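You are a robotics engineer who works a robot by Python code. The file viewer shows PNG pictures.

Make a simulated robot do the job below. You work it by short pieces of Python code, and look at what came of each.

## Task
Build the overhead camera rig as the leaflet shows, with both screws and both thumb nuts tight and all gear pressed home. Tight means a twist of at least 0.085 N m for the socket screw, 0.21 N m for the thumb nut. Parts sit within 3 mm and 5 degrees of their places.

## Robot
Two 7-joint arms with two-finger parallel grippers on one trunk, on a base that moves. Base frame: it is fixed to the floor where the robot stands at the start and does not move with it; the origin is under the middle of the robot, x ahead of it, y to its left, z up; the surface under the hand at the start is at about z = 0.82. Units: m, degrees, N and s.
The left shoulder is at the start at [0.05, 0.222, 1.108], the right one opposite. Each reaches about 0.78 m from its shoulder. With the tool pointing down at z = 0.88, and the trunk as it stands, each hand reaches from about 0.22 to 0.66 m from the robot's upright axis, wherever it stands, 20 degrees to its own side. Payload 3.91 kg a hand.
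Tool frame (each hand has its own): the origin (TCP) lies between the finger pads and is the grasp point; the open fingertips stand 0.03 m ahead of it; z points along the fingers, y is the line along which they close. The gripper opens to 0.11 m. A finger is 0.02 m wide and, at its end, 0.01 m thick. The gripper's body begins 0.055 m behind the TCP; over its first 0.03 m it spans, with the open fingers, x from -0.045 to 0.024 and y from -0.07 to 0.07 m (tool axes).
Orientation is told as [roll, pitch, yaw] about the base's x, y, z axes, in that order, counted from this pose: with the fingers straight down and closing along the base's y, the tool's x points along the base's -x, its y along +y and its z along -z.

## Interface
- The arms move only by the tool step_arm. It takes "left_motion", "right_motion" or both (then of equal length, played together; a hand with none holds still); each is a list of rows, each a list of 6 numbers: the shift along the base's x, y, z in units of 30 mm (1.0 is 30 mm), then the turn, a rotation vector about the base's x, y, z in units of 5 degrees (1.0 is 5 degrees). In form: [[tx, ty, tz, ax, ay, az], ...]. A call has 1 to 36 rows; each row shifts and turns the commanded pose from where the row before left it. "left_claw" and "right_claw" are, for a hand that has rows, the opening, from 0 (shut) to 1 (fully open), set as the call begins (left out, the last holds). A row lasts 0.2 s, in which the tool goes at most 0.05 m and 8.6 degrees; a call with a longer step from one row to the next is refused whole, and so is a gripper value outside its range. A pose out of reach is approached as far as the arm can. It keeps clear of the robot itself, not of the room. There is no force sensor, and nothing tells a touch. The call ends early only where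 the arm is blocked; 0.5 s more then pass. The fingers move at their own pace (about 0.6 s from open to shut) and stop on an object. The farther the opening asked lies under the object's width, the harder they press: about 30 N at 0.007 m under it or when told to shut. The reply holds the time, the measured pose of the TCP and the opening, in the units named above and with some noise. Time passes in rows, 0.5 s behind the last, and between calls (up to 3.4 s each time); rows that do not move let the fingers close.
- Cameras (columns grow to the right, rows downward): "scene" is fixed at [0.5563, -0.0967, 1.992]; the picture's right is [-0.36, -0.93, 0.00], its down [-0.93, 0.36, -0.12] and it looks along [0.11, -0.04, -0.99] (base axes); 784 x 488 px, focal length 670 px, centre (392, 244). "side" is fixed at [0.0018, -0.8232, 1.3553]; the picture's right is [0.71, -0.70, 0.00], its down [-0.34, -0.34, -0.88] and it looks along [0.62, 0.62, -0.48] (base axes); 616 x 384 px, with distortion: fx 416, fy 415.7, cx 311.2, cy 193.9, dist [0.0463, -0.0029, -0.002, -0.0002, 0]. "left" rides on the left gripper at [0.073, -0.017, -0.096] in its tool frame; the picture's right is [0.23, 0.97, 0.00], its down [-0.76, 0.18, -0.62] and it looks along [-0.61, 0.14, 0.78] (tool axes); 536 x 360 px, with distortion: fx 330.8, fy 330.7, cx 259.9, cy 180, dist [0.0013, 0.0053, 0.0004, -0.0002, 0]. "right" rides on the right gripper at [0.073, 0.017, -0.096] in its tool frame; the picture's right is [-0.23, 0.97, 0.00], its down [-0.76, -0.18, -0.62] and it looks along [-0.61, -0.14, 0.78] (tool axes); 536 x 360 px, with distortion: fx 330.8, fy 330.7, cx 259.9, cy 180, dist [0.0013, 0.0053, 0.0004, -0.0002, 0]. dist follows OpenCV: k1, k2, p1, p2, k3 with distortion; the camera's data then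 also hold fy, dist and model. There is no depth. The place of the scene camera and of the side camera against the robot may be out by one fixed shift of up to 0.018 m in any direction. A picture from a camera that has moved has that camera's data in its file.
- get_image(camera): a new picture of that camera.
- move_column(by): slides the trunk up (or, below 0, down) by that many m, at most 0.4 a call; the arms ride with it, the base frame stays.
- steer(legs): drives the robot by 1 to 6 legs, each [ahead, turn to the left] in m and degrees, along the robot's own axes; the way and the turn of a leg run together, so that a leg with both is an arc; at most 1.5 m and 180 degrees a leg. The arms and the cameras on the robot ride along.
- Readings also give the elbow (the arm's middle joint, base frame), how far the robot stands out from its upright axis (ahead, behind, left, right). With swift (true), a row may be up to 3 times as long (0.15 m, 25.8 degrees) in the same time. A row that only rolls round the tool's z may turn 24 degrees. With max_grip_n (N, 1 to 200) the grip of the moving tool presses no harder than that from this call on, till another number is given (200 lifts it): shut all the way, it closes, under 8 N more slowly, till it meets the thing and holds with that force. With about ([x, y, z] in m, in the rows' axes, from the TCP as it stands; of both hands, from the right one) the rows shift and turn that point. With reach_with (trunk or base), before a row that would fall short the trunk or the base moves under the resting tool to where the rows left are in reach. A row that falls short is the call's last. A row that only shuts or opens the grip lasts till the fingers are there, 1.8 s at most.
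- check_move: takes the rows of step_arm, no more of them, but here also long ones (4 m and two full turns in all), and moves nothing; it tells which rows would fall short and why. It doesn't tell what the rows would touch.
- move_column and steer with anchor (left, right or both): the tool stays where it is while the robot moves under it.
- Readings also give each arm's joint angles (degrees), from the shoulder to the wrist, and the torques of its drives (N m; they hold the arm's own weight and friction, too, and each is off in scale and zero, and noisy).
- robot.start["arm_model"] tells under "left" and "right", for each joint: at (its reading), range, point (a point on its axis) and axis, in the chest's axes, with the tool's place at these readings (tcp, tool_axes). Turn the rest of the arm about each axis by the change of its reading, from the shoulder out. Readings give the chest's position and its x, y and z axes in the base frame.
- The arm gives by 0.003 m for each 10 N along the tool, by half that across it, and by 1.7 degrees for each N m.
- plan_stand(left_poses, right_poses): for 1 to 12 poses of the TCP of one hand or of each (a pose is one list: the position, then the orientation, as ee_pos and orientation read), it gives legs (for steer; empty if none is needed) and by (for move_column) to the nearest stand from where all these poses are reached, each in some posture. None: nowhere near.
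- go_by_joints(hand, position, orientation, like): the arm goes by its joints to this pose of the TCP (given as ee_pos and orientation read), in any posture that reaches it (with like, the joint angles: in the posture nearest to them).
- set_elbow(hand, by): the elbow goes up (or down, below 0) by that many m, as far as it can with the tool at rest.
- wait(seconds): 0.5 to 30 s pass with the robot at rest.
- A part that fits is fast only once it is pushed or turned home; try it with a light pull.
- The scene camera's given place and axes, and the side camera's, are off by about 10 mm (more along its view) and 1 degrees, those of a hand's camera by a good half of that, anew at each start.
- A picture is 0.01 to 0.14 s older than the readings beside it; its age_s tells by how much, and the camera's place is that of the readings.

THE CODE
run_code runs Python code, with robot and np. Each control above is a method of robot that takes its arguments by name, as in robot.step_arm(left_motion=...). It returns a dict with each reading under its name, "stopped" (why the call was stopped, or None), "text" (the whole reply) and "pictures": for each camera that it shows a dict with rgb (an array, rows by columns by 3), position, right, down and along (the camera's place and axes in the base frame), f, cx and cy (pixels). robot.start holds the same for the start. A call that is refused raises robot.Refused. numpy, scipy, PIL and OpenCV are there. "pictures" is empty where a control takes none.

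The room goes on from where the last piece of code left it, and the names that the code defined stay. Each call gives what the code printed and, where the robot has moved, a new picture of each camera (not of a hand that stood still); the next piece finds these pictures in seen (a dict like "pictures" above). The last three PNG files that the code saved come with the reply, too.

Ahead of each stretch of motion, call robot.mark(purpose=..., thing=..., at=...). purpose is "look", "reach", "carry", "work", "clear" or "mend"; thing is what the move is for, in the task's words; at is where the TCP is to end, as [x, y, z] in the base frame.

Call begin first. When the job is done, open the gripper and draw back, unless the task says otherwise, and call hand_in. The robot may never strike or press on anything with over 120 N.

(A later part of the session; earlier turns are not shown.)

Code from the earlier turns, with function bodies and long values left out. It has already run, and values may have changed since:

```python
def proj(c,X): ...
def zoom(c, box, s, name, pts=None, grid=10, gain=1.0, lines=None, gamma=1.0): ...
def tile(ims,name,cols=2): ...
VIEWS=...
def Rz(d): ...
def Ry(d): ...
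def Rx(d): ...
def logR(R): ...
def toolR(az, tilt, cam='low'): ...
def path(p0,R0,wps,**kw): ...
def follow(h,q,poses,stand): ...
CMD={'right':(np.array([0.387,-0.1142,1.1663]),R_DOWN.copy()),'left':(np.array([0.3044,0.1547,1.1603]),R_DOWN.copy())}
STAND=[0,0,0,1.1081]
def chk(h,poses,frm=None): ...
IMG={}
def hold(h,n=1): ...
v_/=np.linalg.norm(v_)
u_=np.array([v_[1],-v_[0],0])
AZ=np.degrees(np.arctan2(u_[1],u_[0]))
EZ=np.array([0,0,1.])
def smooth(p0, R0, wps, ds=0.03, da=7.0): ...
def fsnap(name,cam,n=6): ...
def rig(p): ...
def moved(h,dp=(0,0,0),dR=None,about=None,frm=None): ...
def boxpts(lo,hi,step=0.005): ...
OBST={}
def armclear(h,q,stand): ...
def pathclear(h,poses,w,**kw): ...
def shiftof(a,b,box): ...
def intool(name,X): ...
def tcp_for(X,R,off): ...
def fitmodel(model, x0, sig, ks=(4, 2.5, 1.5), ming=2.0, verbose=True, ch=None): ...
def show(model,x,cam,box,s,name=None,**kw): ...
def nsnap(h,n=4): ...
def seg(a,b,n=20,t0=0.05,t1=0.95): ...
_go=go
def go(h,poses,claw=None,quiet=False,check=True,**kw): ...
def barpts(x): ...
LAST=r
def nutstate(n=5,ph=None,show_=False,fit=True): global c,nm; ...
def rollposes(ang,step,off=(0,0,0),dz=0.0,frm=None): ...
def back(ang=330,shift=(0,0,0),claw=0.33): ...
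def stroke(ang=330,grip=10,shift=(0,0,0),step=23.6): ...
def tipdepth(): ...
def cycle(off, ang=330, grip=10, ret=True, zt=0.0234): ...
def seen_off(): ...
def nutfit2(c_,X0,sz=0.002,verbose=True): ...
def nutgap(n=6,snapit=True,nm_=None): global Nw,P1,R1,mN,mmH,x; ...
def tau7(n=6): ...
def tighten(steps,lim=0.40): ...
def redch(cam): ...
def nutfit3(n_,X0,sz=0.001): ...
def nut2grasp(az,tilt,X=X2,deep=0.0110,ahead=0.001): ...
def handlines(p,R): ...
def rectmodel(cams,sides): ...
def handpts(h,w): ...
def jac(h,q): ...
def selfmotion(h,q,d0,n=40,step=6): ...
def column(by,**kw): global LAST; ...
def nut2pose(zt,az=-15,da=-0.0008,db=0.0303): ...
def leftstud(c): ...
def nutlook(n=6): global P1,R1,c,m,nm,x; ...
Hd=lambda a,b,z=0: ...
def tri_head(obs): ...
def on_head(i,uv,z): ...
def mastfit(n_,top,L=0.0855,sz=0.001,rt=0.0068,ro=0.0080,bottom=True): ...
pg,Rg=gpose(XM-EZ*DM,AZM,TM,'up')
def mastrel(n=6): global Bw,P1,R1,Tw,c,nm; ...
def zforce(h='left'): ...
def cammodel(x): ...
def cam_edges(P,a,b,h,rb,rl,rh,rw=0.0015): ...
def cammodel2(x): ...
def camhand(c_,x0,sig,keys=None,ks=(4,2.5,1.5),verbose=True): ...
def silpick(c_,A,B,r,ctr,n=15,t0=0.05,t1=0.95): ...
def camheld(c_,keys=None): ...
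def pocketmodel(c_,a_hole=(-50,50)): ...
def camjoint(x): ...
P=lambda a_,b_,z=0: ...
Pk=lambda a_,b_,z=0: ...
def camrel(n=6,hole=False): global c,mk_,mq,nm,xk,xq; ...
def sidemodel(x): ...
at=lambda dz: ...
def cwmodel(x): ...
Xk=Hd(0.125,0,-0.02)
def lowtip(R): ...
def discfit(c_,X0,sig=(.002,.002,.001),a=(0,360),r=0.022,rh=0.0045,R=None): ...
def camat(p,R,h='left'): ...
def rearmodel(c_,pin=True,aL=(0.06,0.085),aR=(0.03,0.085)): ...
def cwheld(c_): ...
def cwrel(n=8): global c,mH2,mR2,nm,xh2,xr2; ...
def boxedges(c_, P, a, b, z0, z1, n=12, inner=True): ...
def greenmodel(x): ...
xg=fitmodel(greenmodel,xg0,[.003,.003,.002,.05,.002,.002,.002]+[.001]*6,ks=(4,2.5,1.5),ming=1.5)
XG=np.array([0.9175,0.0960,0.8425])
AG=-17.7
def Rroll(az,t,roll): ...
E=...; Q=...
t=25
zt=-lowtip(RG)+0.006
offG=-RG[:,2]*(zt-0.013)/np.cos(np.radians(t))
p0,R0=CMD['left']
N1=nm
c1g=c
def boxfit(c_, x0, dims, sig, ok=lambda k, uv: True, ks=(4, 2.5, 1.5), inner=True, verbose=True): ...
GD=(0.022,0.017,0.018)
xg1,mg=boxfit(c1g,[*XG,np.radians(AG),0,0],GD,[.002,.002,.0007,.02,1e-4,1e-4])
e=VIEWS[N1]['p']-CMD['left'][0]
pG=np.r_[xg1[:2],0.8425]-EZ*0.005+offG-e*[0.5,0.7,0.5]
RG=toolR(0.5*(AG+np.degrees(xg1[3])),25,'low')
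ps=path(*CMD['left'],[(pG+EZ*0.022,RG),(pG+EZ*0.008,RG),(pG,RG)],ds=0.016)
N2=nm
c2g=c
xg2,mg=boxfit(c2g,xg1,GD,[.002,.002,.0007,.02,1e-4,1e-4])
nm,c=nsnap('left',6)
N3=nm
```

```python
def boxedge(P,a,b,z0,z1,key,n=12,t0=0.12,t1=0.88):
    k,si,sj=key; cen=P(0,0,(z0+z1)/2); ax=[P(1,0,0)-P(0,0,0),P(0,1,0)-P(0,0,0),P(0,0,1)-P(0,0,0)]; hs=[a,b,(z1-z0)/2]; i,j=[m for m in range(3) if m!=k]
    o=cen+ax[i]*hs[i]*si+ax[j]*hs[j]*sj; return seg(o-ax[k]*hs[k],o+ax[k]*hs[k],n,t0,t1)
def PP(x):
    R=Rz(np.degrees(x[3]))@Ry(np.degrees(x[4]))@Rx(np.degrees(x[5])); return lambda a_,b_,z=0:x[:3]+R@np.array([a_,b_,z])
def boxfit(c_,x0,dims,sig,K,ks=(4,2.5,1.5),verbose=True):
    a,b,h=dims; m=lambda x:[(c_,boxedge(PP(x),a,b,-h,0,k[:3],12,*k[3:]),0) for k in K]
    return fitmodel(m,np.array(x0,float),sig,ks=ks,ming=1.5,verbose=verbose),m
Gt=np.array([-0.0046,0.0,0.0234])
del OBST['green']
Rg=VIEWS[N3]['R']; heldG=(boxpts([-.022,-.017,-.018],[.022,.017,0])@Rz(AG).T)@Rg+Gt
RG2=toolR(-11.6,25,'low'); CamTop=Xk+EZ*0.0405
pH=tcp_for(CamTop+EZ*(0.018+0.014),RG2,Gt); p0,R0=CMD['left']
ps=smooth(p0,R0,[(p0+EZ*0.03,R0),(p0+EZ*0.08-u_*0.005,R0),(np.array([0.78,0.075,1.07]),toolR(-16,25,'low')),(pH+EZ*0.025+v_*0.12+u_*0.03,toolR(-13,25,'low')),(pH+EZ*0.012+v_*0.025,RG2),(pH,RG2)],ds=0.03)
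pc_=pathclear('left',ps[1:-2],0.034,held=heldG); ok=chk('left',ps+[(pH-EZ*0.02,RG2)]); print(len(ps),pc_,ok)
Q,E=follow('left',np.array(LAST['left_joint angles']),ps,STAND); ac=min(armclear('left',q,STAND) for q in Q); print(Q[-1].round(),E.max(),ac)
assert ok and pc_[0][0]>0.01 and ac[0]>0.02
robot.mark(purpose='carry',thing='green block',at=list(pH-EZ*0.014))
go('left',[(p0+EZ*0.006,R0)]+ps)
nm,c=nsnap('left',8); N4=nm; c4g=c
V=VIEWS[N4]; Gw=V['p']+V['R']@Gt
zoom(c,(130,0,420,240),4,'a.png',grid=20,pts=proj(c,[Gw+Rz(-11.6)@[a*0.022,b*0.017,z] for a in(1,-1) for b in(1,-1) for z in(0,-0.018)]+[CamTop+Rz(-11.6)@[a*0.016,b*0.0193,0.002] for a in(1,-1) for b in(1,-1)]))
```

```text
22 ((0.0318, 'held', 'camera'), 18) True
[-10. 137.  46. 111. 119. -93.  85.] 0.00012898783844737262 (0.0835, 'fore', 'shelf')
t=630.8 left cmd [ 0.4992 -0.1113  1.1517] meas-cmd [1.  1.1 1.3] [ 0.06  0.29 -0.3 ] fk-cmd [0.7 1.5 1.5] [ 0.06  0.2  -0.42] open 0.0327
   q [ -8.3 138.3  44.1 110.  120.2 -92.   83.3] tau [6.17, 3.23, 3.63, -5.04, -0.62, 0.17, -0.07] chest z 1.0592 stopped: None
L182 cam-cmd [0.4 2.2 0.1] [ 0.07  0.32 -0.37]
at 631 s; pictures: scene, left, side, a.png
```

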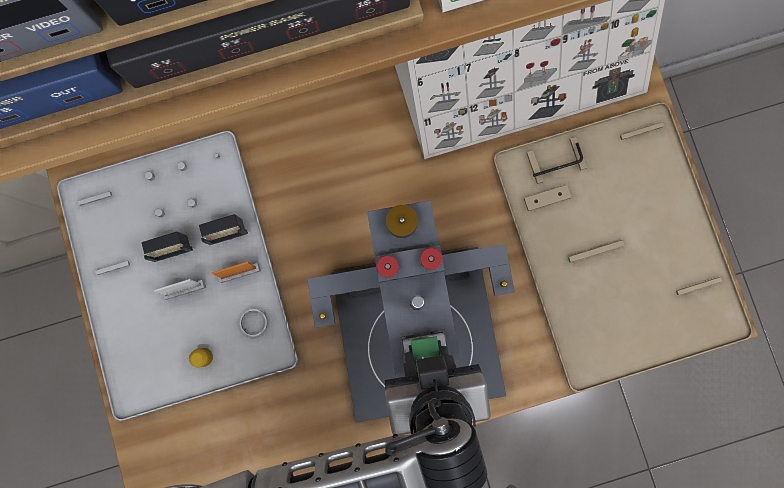

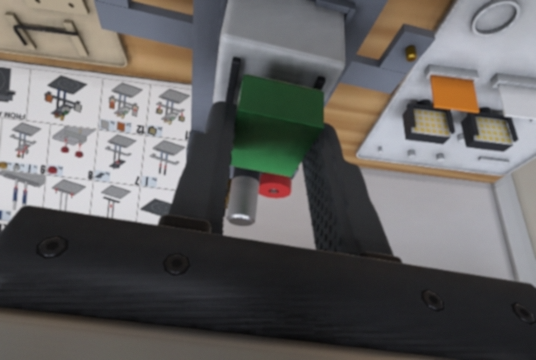

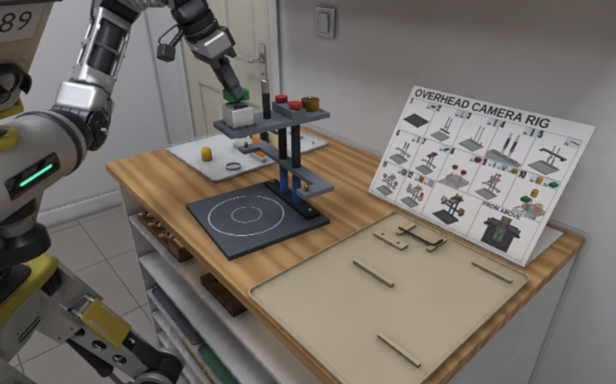

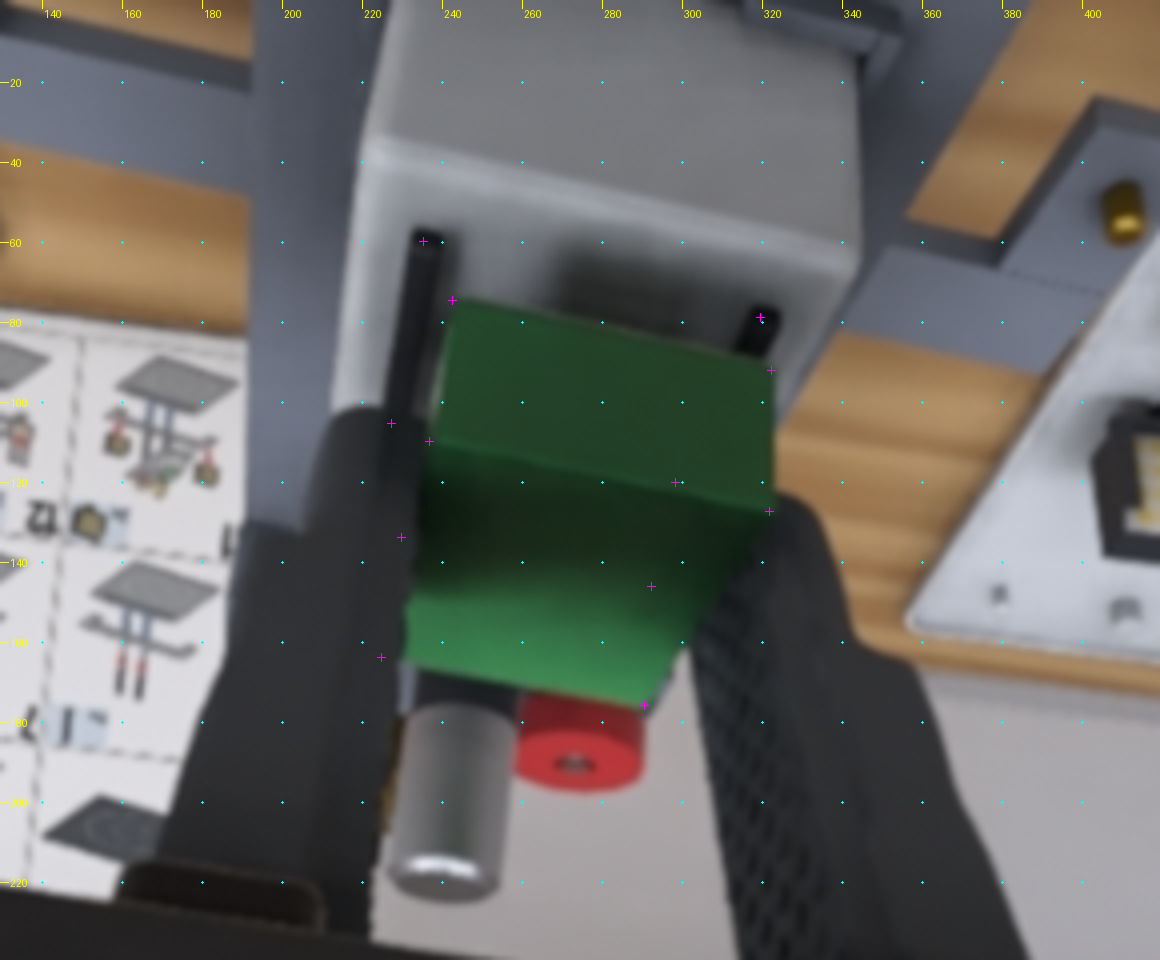

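```python
KG=[(1,-1,-1),(1,-1,1),(1,1,1,0.12,0.8),(2,-1,1),(2,-1,-1),(0,1,1,0.65,0.95)]
def camfront(c_,x,vis):
    R=Rz(np.degrees(x[3])); P=lambda a,b,z=0:x[:3]+R@np.array([a,b,z]); a,b,h,r=0.024,0.028,0.040,0.0042; A,B=a-r,b-r; ctr=P(0,0,-0.02); rb,rl,rh,rw=x[4:8]
    E=dict(vr=silpick(c_,P(-A,-B,-r),P(-A,-B,-0.026),r,ctr,10),vl=silpick(c_,P(-A,B,-r),P(-A,B,-0.028),r,ctr,10),tr=silpick(c_,P(-A,-B,-r),P(0.002,-B,-r),r,ctr,10),tl=silpick(c_,P(-A,B,-r),P(0.002,B,-r),r,ctr,10),
           ro=seg(P(-rl,-rb-rw,rh),P(vis[0],-rb-rw,rh),12,.1,.9),ri=seg(P(-rl,-rb+rw,0),P(vis[0],-rb+rw,0),12,.1,.9),lo=seg(P(-rl,rb+rw,rh),P(vis[1],rb+rw,rh),4,.2,.8),li=seg(P(-rl,rb-rw,0),P(vis[1],rb-rw,0),4,.2,.8))
    for s_ in(1,-1): E['n%d'%s_]=seg(P(-rl,s_*(rb-rw),0),P(-rl,s_*(rb+rw),0),4,.25,.75)
    return [(c_,e,0) for e in E.values()]
def greenrel(n=8,new=True,vis=(0.008,-0.009),KG=KG):
    global nm,c,xG,xK,mG,mK
    if new: nm,c=nsnap('left',n)
    V=VIEWS[nm]; Gw=V['p']+V['R']@Gt
    xG,mG=boxfit(c,[*Gw,np.radians(-11.8),0,0],GD,[.001,.001,.001,.02,.02,.01],KG,ks=(3,2,1.5))
    mK=lambda x:camfront(c,x,vis); xK=fitmodel(mK,[*CamTop,np.radians(-11.6),0.0194,0.016,0.0022,0.0018],[.002,.002,.001,.02,.0002,.0002,.0003,.0002],ks=(3,2,1.5),ming=1.5)
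    B=PP(xG)(0,0,-0.018); d=(B-xK[:3])@Rz(np.degrees(xK[3]))
    print('green bottom',rig(B),np.degrees(xG[3:6]).round(2),'cam top',rig(xK[:3]),np.degrees(xK[3]).round(2),(xK[4:]*1000).round(2),'diff',np.round(d*1000,2),'intool',intool(nm,xG[:3]),'zerr %.1f'%((V['p'][2]-CMD['left'][0][2])*1000),'F',zforce().round(1))
    tile([show(mG,xG,c,(200,0,370,190),4.6,gamma=0.7),show(mK,xK,c,(200,0,370,190),4.6)],'a.png'); return d
d=greenrel(new=False)
im=zoom(c4g,(0,55,200,220),7,None,grid=0); im.rotate(180).save('b.png')
```

```text
fit n 65 / 72 inl 58 med 0.14 sd [0.31 0.08 0.21 3.84 2.94 7.12]
fit n 78 / 80 inl 78 med 0.11 sd [0.19 0.06 0.24 3.9  0.07 0.29 0.32 0.05]
green bottom [-127.31    1.12  285.99] [-10.04   0.21   1.28] cam top [-127.26   -0.28  270.7 ] -11.5 [19.31 15.27  2.06  1.9 ] diff [-0.05  1.4  15.29] intool [-0.0032 -0.0002  0.0206] zerr 1.0 F [-2.2 -2.4 19.3]
at 631 s; pictures: a.png, b.png
```

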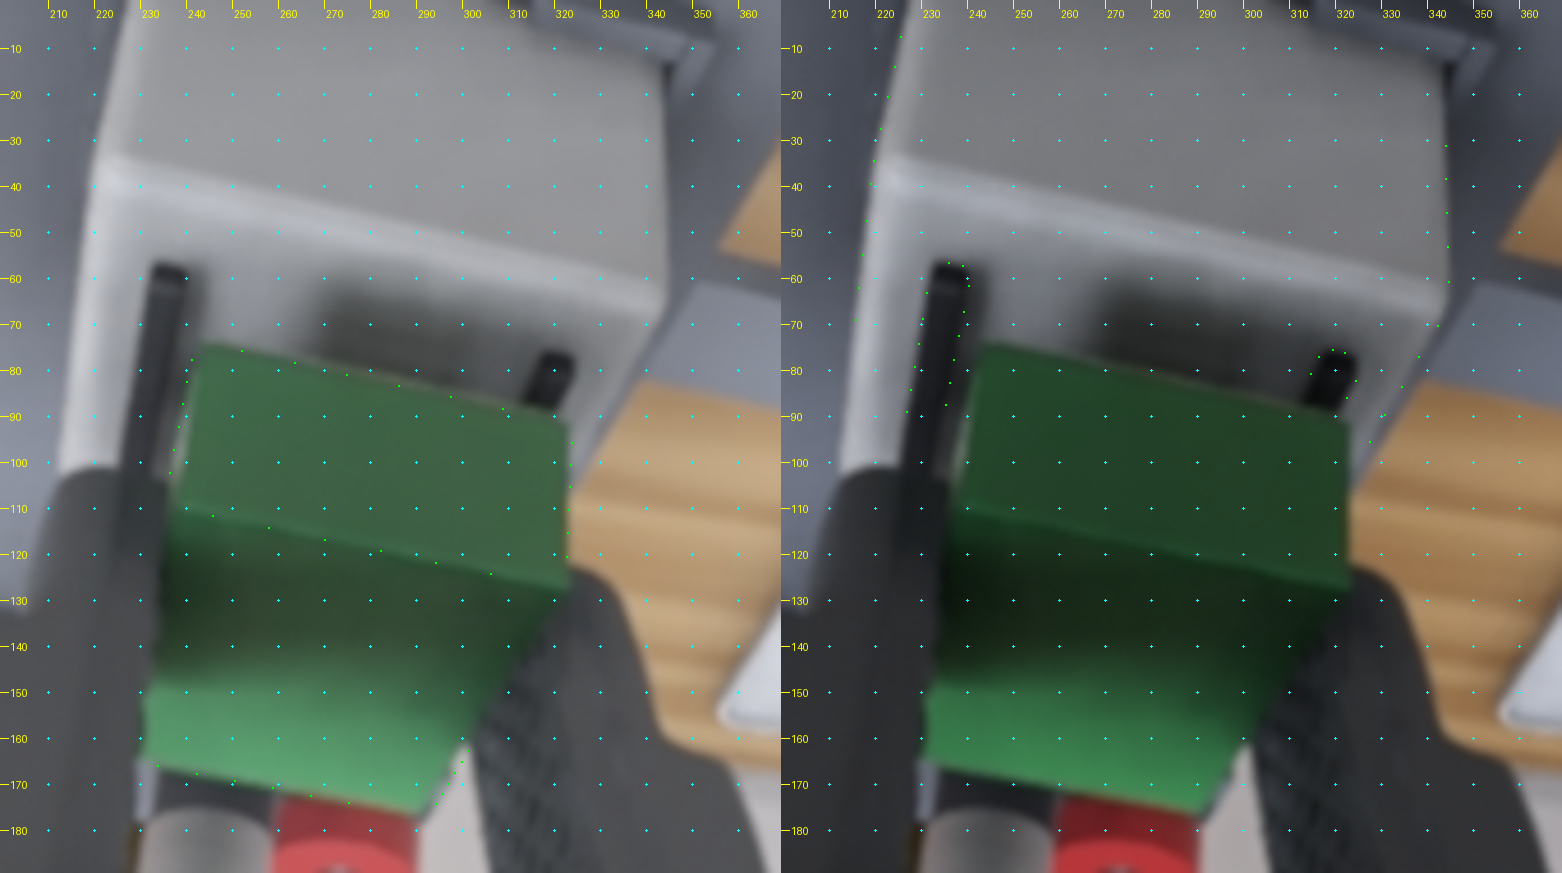

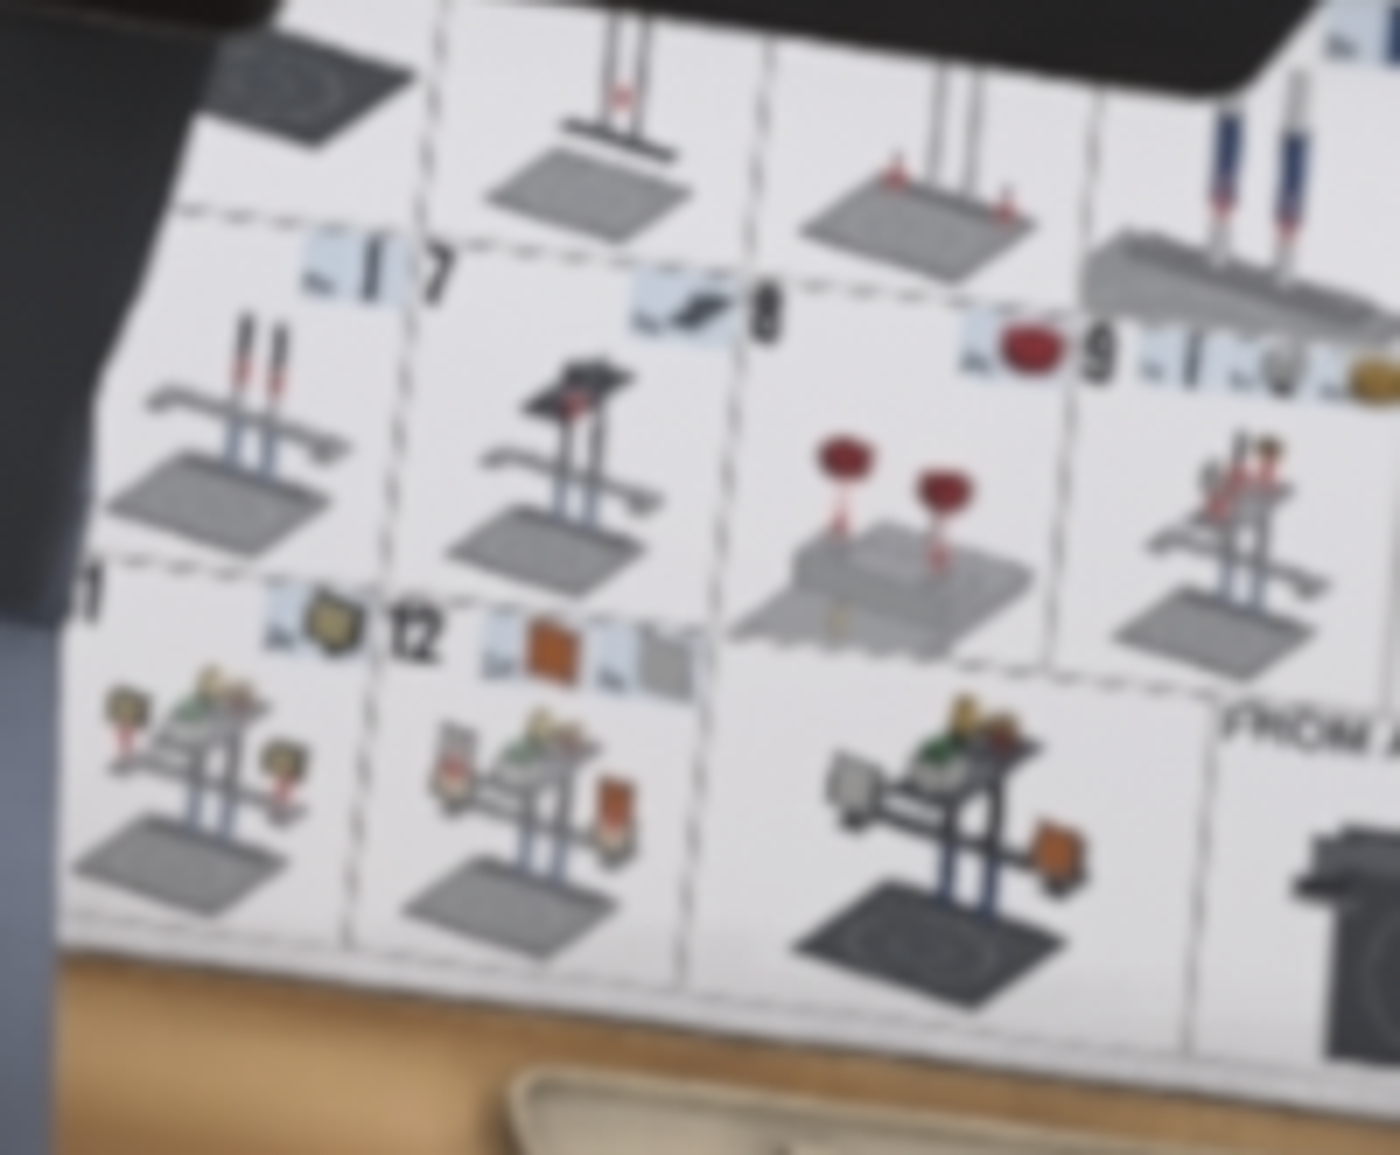

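```python
def chroma(c_,w): 
    d=dict(c_); d['fl']=(c_['fl']@np.array(w,np.float32))[:,:,None].repeat(3,2)+100; return d
def greenrel(n=8,new=True,vis=(0.008,-0.009),KG=((1,-1,-1),(1,1,1,0.12,0.75),(2,-1,1),(2,-1,-1),(0,1,1,0.1,0.95))):
    global nm,c,xG,xK,mG,mK,cg
    if new: nm,c=nsnap('left',n)
    V=VIEWS[nm]; Gw=V['p']+V['R']@Gt; cg=chroma(c,[-1,2,-1])
    mG=lambda x:[(cg,boxedge(PP(x),x[6],x[7],-x[8],0,k[:3],12,*k[3:]),0) for k in KG]+[(c,boxedge(PP(x),x[6],x[7],-x[8],0,(1,-1,1)),0)]
    xG=fitmodel(mG,[*Gw,np.radians(-11.8),0,0,*GD],[.001,.001,.001,.02,.02,.01,.0002,.0002,.0002],ks=(3,2,1.5),ming=1.5)
    mK=lambda x:camfront(c,x,vis); xK=fitmodel(mK,[*CamTop,np.radians(-11.6),0.0194,0.016,0.0022,0.0018],[.002,.002,.001,.02,.0002,.0002,.0003,.0002],ks=(3,2,1.5),ming=1.5)
    B=PP(xG)(0,0,-0.018); d=(B-xK[:3])@Rz(np.degrees(xK[3]))
    print('green bottom',rig(B),np.degrees(xG[3:6]).round(2),(xG[6:]*1000).round(2),'cam top',rig(xK[:3]),np.degrees(xK[3]).round(2),(xK[4:]*1000).round(2),'diff',np.round(d*1000,2),'intool',intool(nm,xG[:3]),'zerr %.1f'%((V['p'][2]-CMD['left'][0][2])*1000),'F',zforce().round(1))
    tile([show(lambda x:[(c,e,0) for _,e,_ in mG(x)],xG,c,(200,0,370,190),4.6,gamma=0.7),show(mK,xK,c,(200,0,370,190),4.6)],'a.png'); return d
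d=greenrel(new=False)
print('closing axis az',np.degrees(np.arctan2(*VIEWS[nm]['R'][1::-1,1])))
```

```text
fit n 72 / 72 inl 72 med 0.14 sd [1.07 0.09 0.68 6.23 7.67 6.02 0.28 0.17 0.28]
fit n 78 / 80 inl 78 med 0.11 sd [0.19 0.06 0.24 3.9  0.07 0.29 0.32 0.05]
green bottom [-125.5     0.79  284.8 ] [-11.84   0.03  -0.16] [22.13 17.05 18.65] cam top [-127.26   -0.28  270.7 ] -11.5 [19.31 15.27  2.06  1.9 ] diff [ 1.77  1.06 14.1 ] intool [-0.0043 -0.0001  0.0224] zerr 1.0 F [-2.2 -2.4 19.3]
closing axis az 78.03791249204109
at 631 s; pictures: a.png
```

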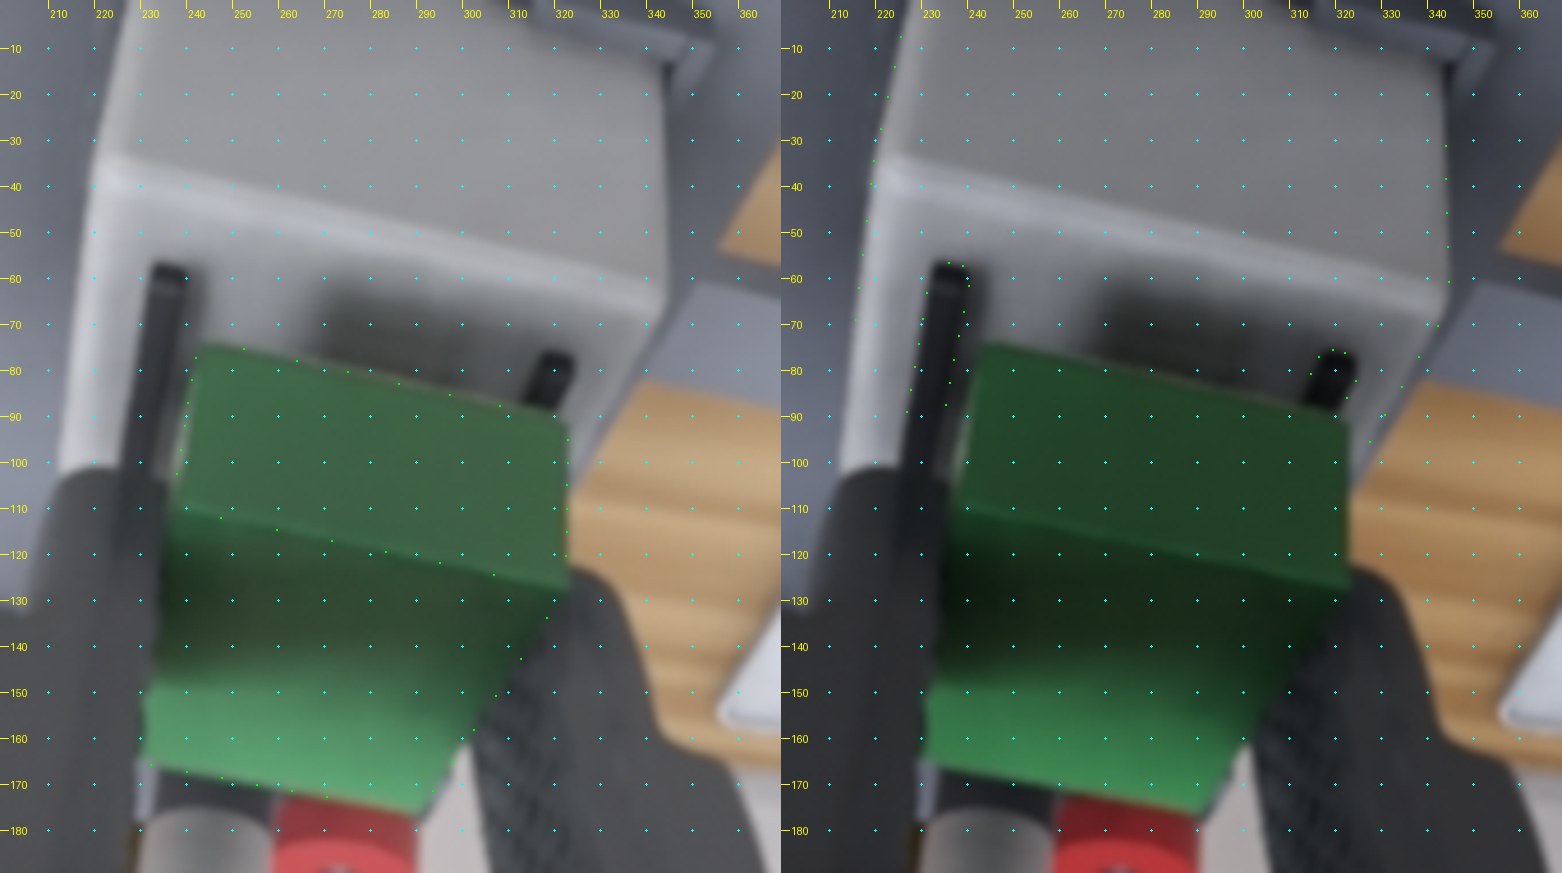

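```python
Gt=intool(nm,xG[:3]); p0,R0=CMD['left']; Bc=PP(xG)(0,0,-0.018)
p1,R1_=moved('left',-v_*0.0009-u_*0.0006,Rz(0.3),about=Bc)
go('left',[(p1-EZ*0.004,R1_),(p1-EZ*0.008,R1_),(p1-EZ*0.0105,R1_)],check=False,quiet=True)
d=greenrel(vis=(-0.003,-0.011)); F0=zforce(); NG0=nm
```

```text
L183 cam-cmd [2.1 1.1 1.2] [ 0.02  0.28 -0.16]
fit n 72 / 72 inl 72 med 0.13 sd [ 0.9   0.09  0.55  7.95 11.91  6.55  0.51  0.13  0.26]
fit n 75 / 80 inl 74 med 0.13 sd [0.2  0.07 0.25 5.23 0.08 0.33 0.47 0.06]
green bottom [-125.79   -0.64  274.67] [-10.98   1.06   0.14] [22.67 16.98 18.14] cam top [-126.84   -0.38  270.16] -11.5 [19.23 14.61  2.75  1.98] diff [ 1.05 -0.26  4.51] intool [-0.0041 -0.0001  0.022 ] zerr 1.1 F [-1.9 -2.8 19.1]
at 632 s; pictures: scene, left, side, a.png
```

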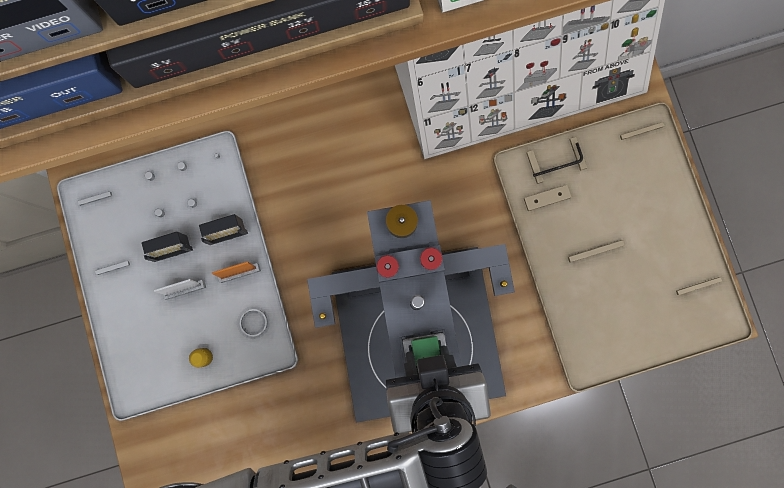

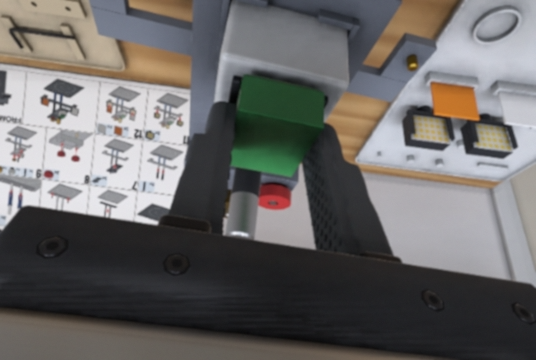

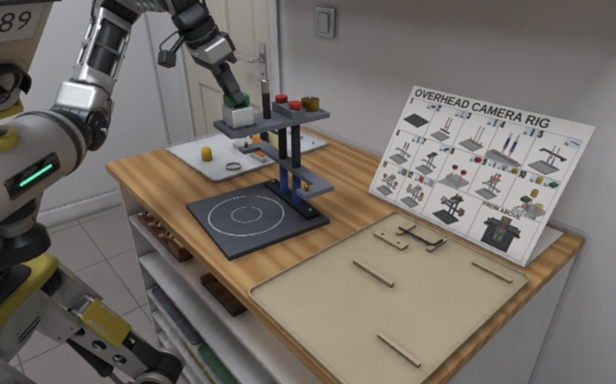

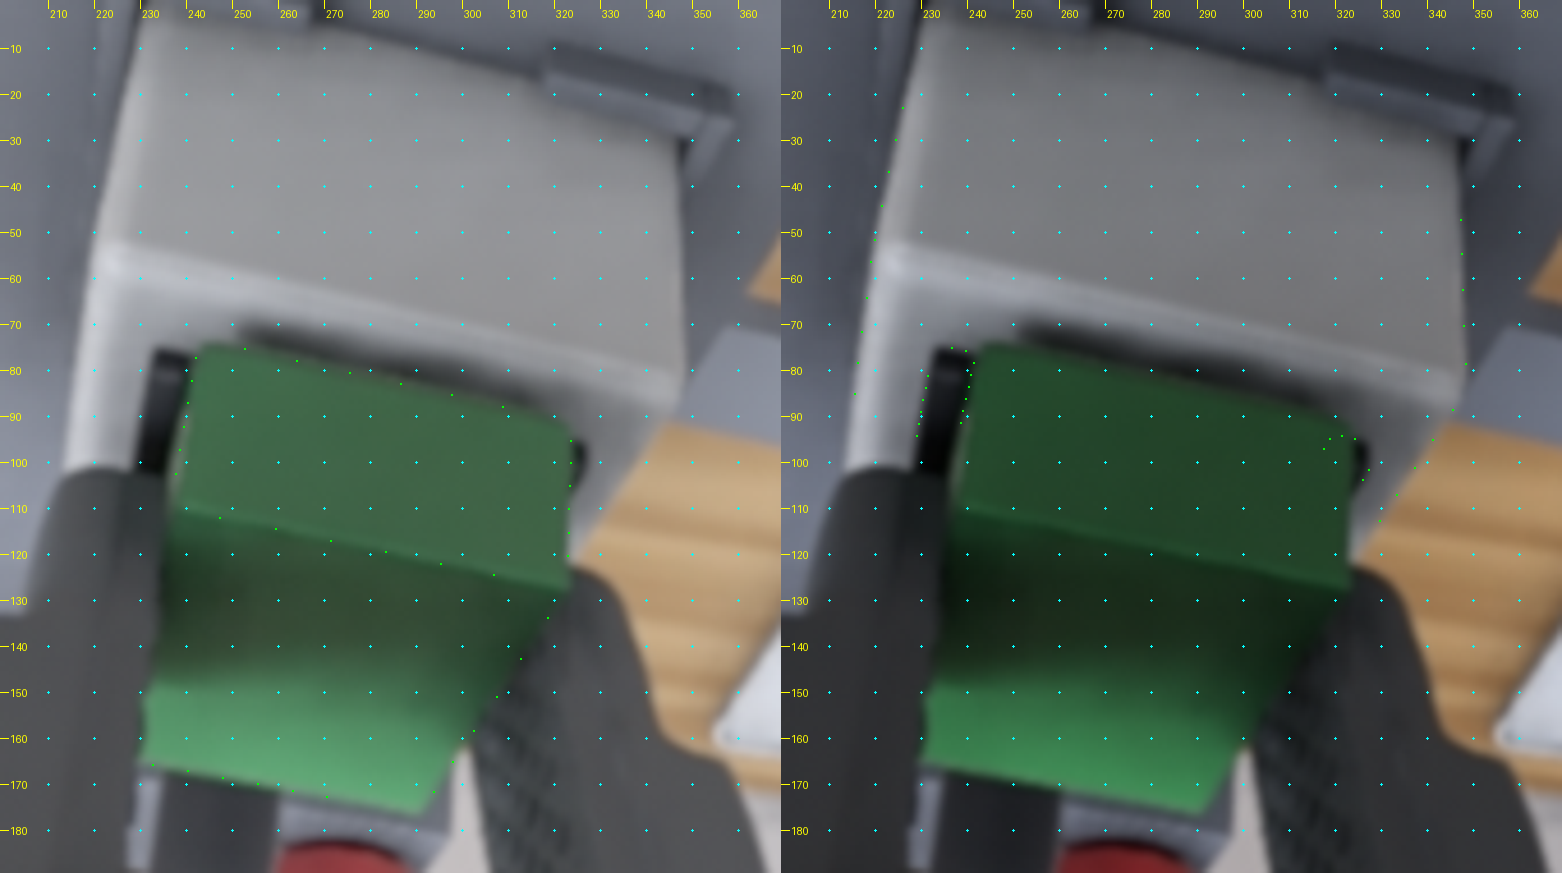

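```python
p0,R0=CMD['left']
go('left',[(p0-EZ*0.003+v_*0.0001,R0),(p0-EZ*0.0062+v_*0.0001,R0)],check=False,quiet=True)
def camfront(c_,x,vis):
    R=Rz(np.degrees(x[3])); P=lambda a,b,z=0:x[:3]+R@np.array([a,b,z]); a,b,h,r=0.024,0.028,0.040,0.0042; A,B=a-r,b-r; ctr=P(0,0,-0.02); rb,rl,rh,rw=x[4:8]
    E=dict(vr=silpick(c_,P(-A,-B,-r),P(-A,-B,-0.030),r,ctr,10),vl=silpick(c_,P(-A,B,-r),P(-A,B,-0.030),r,ctr,10),tr=silpick(c_,P(-A,-B,-r),P(-0.006,-B,-r),r,ctr,8),tl=silpick(c_,P(-A,B,-r),P(0.002,B,-r),r,ctr,10),
           ro=seg(P(-rl,-rb-rw,rh),P(vis[0],-rb-rw,rh),8,.1,.9),n=seg(P(-rl,-(rb-rw),0),P(-rl,-(rb+rw),0),4,.45,.8),bot=silpick(c_,P(-A,-0.009,-h+r),P(-A,0.009,-h+r),r,ctr,10))
    return [(c_,e,0) for e in E.values()]
d=greenrel(vis=(-0.008,-0.011)); print(zforce()-F0,shiftof(IMG[NG0],IMG[nm],(240,100,310,140)),shiftof(IMG[NG0],IMG[nm],(315,12,362,45)))
```

```text
L184 cam-cmd [0.7 1.5 3.7] [-0.15 -0.18 -0.24]
fit n 72 / 72 inl 71 med 0.14 sd [0.99 0.1  0.6  7.12 9.59 6.05 0.45 0.12 0.19]
fit n 60 / 60 inl 58 med 0.12 sd [0.25 0.17 0.33 9.66 0.15 0.29 0.3  0.15]
green bottom [-126.76   -0.08  271.01] [-11.26   0.35  -0.06] [22.47 17.01 18.09] cam top [-127.37    0.13  269.8 ] -11.18 [19.41 15.76  2.2   1.81] diff [ 0.61 -0.21  1.22] intool [-0.0039 -0.0002  0.0219] zerr 3.4 F [-4.6 -1.7 13. ]
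[-2.7163  1.1    -6.0816] [-0.0238 -0.0789] [0.2666 4.3428]
at 632 s; pictures: scene, left, side, a.png
```

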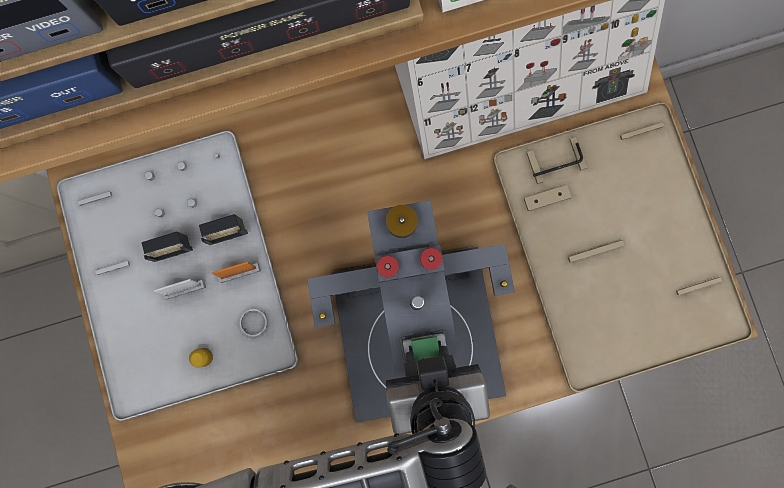

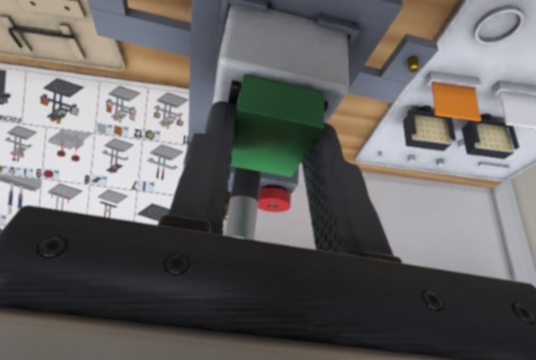

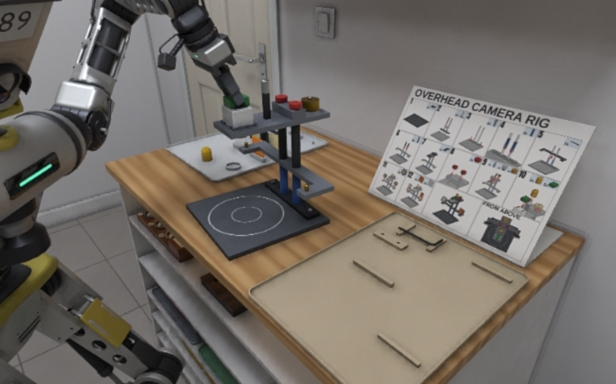

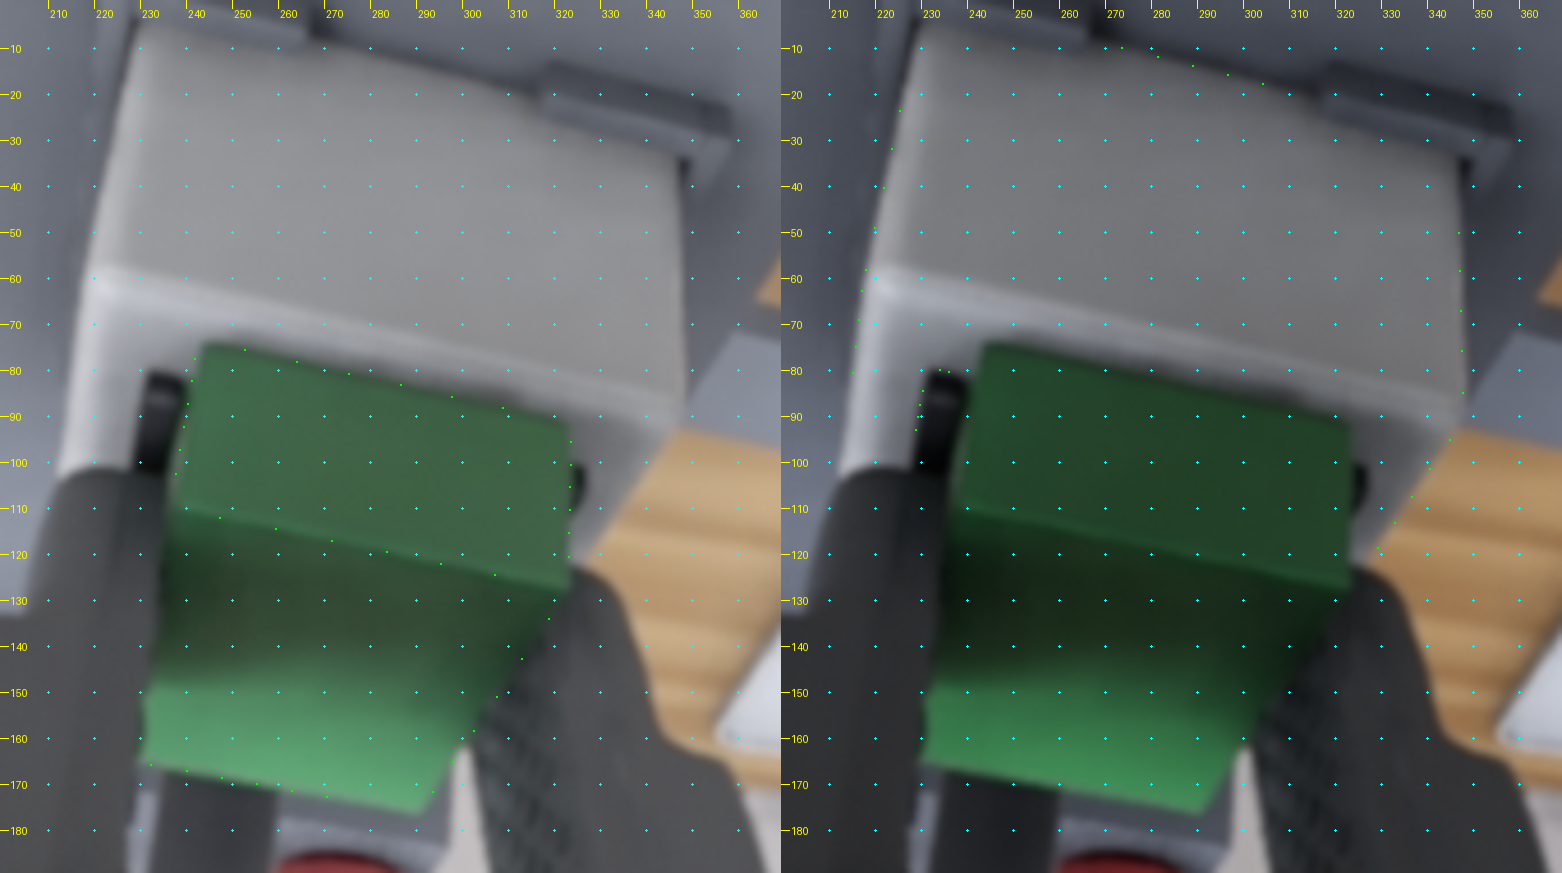

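```python
NG1=nm; p0,R0=CMD['left']; print(VIEWS[N3]['p'],VIEWS[nm]['p'])
robot.mark(purpose='work',thing='green block: press home',at=list(p0))
_go('left',[(p0-EZ*0.002,R0),(p0-EZ*0.004,R0)],None,True)
d=greenrel(vis=(-0.008,-0.011)); print(zforce()-F0,shiftof(IMG[NG0],IMG[nm],(240,100,310,140)),shiftof(IMG[NG1],IMG[nm],(315,12,362,45)))
cdG=fsnap('S10c','side',12)
tile([zoom(c,(215,55,275,115),12,None,gamma=0.6),zoom(cdG,(212,80,272,140),12,None,gamma=0.7)],'b.png')
```

```text
[0.9039 0.1018 0.8627] [ 0.499  -0.1104  1.1385]
L185 cam-cmd [-0.2  2.1  6.1] [-0.17 -0.32 -0.22]
fit n 72 / 72 inl 70 med 0.13 sd [0.94 0.1  0.56 7.04 9.25 6.12 0.43 0.12 0.18]
fit n 60 / 60 inl 55 med 0.13 sd [0.23 0.16 0.29 9.21 0.15 0.26 0.3  0.15]
green bottom [-126.79    0.09  270.29] [-11.17   0.28  -0.07] [22.53 17.02 18.07] cam top [-127.33    0.25  269.05] -11.24 [19.4  15.83  2.2   1.8 ] diff [ 0.53 -0.17  1.24] intool [-0.004  -0.0002  0.0219] zerr 6.7 F [-4.3 -2.7  6.6]
[ -2.4041   0.014  -12.5206] [-0.073  -0.0684] [0.0503 0.0333]
at 633 s; pictures: scene, side, a.png, b.png
```

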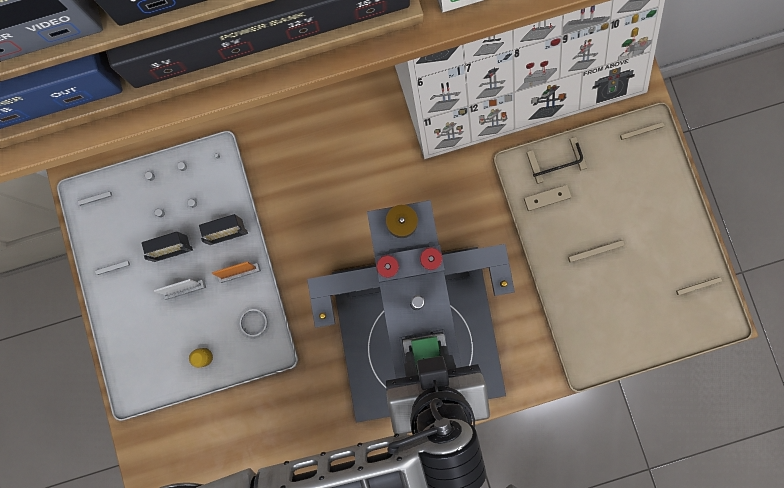

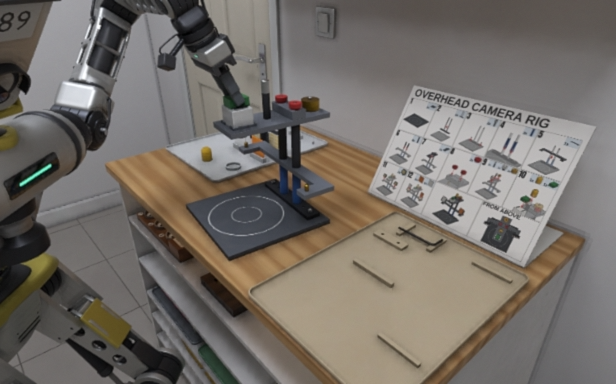

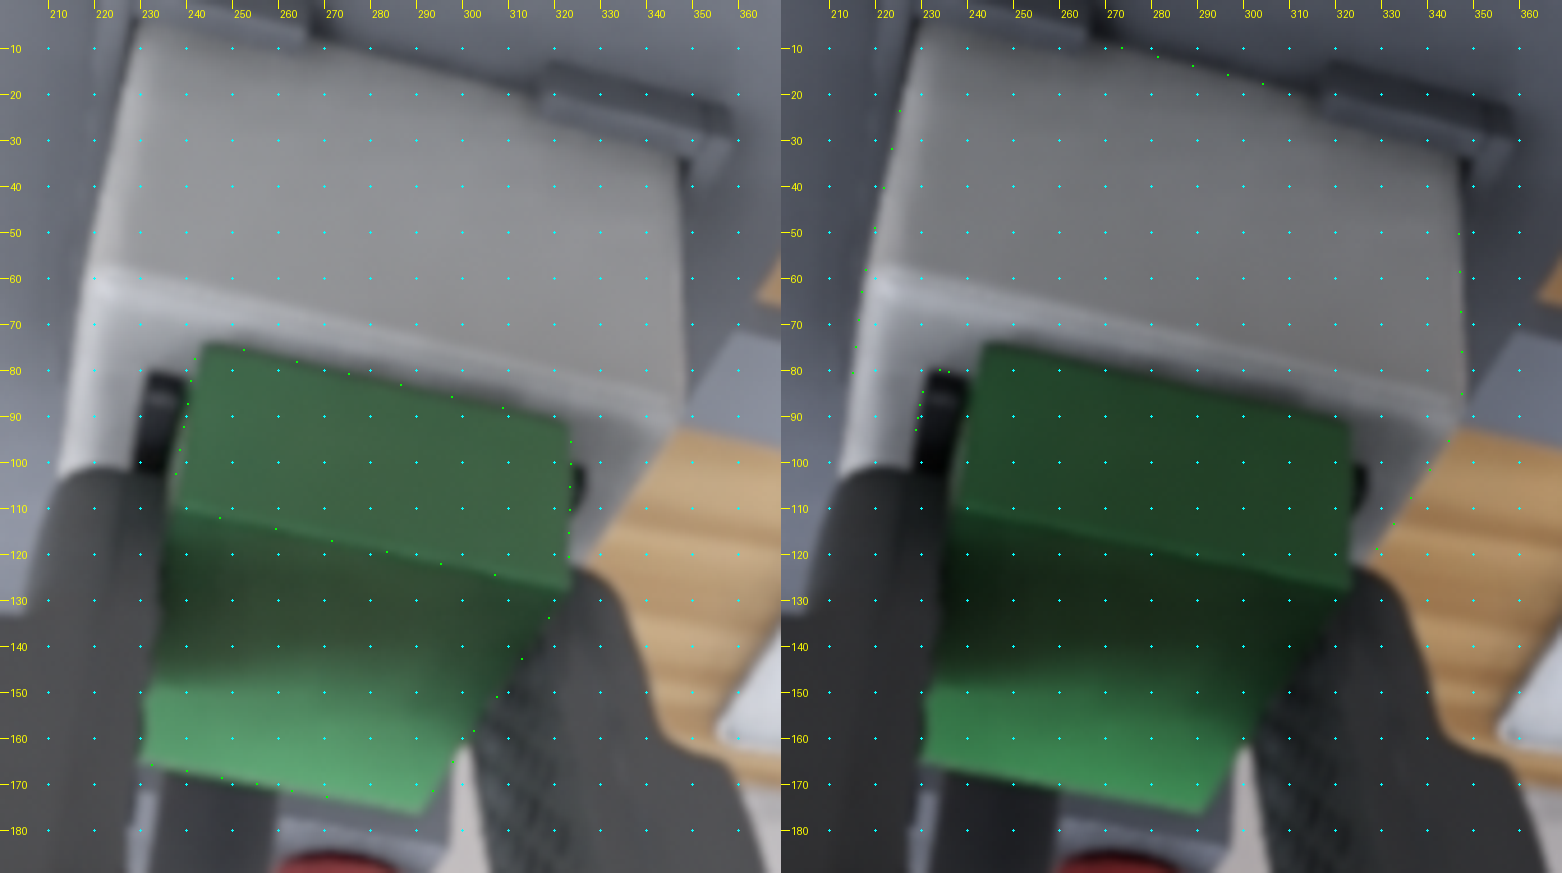

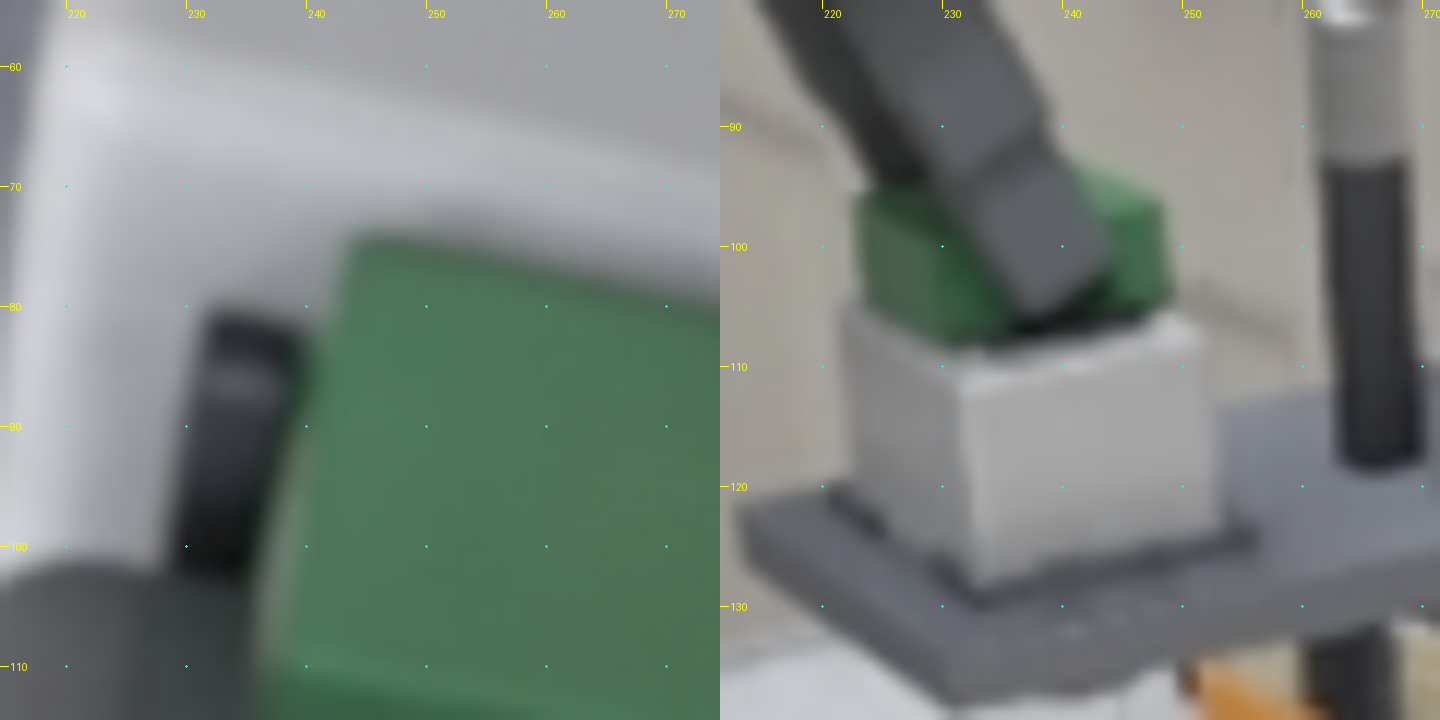

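```python
cdg=chroma(cdG,[-1,2,-1])
def sideG(x):
    s=x[:3]; R=Rz(AZ); K=lambda a_,b_,z=0:Xk+s+R@np.array([a_,b_,z]); G=lambda a_,b_,z=0:K(a_+x[3],b_-0.0004,z+x[4]); r=0.0042; A,B=0.024-r,0.028-r; ctr=K(0,0,0.02)
    E=[seg(K(-0.04,-0.046),K(0.04,-0.046),25),seg(K(-0.04,-0.046,-0.0105),K(-0.02,-0.046,-0.0105),6),seg(K(-0.04,0.046),K(-0.04,-0.046),20),seg(K(-0.04,0.046,-0.0105),K(-0.04,-0.046,-0.0105),20),seg(K(-0.04,0.046),K(-0.03,0.046),4),seg(K(0.045,0.046),K(0.075,0.046),8),
       silpick(cdG,K(A,-B,0.008),K(A,-B,0.035),r,ctr,10),silpick(cdG,K(-A,B,0.008),K(-A,B,0.035),r,ctr,10)]
    F=[boxedge(G,0.022,0.017,0,0.018,k[:3],8,*k[3:]) for k in[(2,-1,1),(2,1,-1),(1,-1,-1),(1,1,1,0.1,0.8)]]
    return [(cdG,e,0) for e in E]+[(cdg,e,0) for e in F]
xs=fitmodel(sideG,[0,0,0,0,0.040],[.001,.001,.001,.003,.003],ks=(1.5,1.2),ming=0.8); print(np.round(xs*1000,2))
show(lambda x:[(cdG,e,0) for _,e,_ in sideG(x)],xs,cdG,(208,85,268,142),14,'c.png',gamma=0.8)
p0,R0=CMD['left']
_go('left',[(p0+EZ*0.005,R0),(p0+EZ*0.0085,R0)],None,True)
d=greenrel(vis=(-0.008,-0.011)); print(zforce()-F0,shiftof(IMG[NG0],IMG[nm],(240,100,310,140)),shiftof(IMG[NG1],IMG[nm],(315,12,362,45)),shiftof(IMG[NG1],IMG[nm],(214,52,241,92)))
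```

```text
fit n 118 / 135 inl 109 med 0.15 sd [0.67 1.   0.47 0.52 0.56]
[-0.24  0.54 -0.14 -0.13 43.01]
L186 cam-cmd [ 0.9  2.  -1.3] [-0.07  0.16 -0.17]
fit n 72 / 72 inl 72 med 0.13 sd [1.03 0.09 0.63 7.1  9.91 6.05 0.46 0.13 0.2 ]
fit n 60 / 60 inl 58 med 0.11 sd [0.24 0.16 0.31 9.44 0.15 0.28 0.3  0.15]
green bottom [-126.88    0.13  271.16] [-11.33   0.5   -0.09] [22.4 17.  18.1] cam top [-127.5     0.33  269.86] -11.21 [19.41 15.56  2.2   1.81] diff [ 0.62 -0.2   1.3 ] intool [-0.0039 -0.0002  0.0218] zerr -0.9 F [-5.8 -1.  21. ]
[-3.892   1.7775  1.8917] [0.0243 0.0111] [-0.0445 -0.0948] [ 0.0232 -0.0944]
at 633 s; pictures: scene, side, c.png, a.png
```

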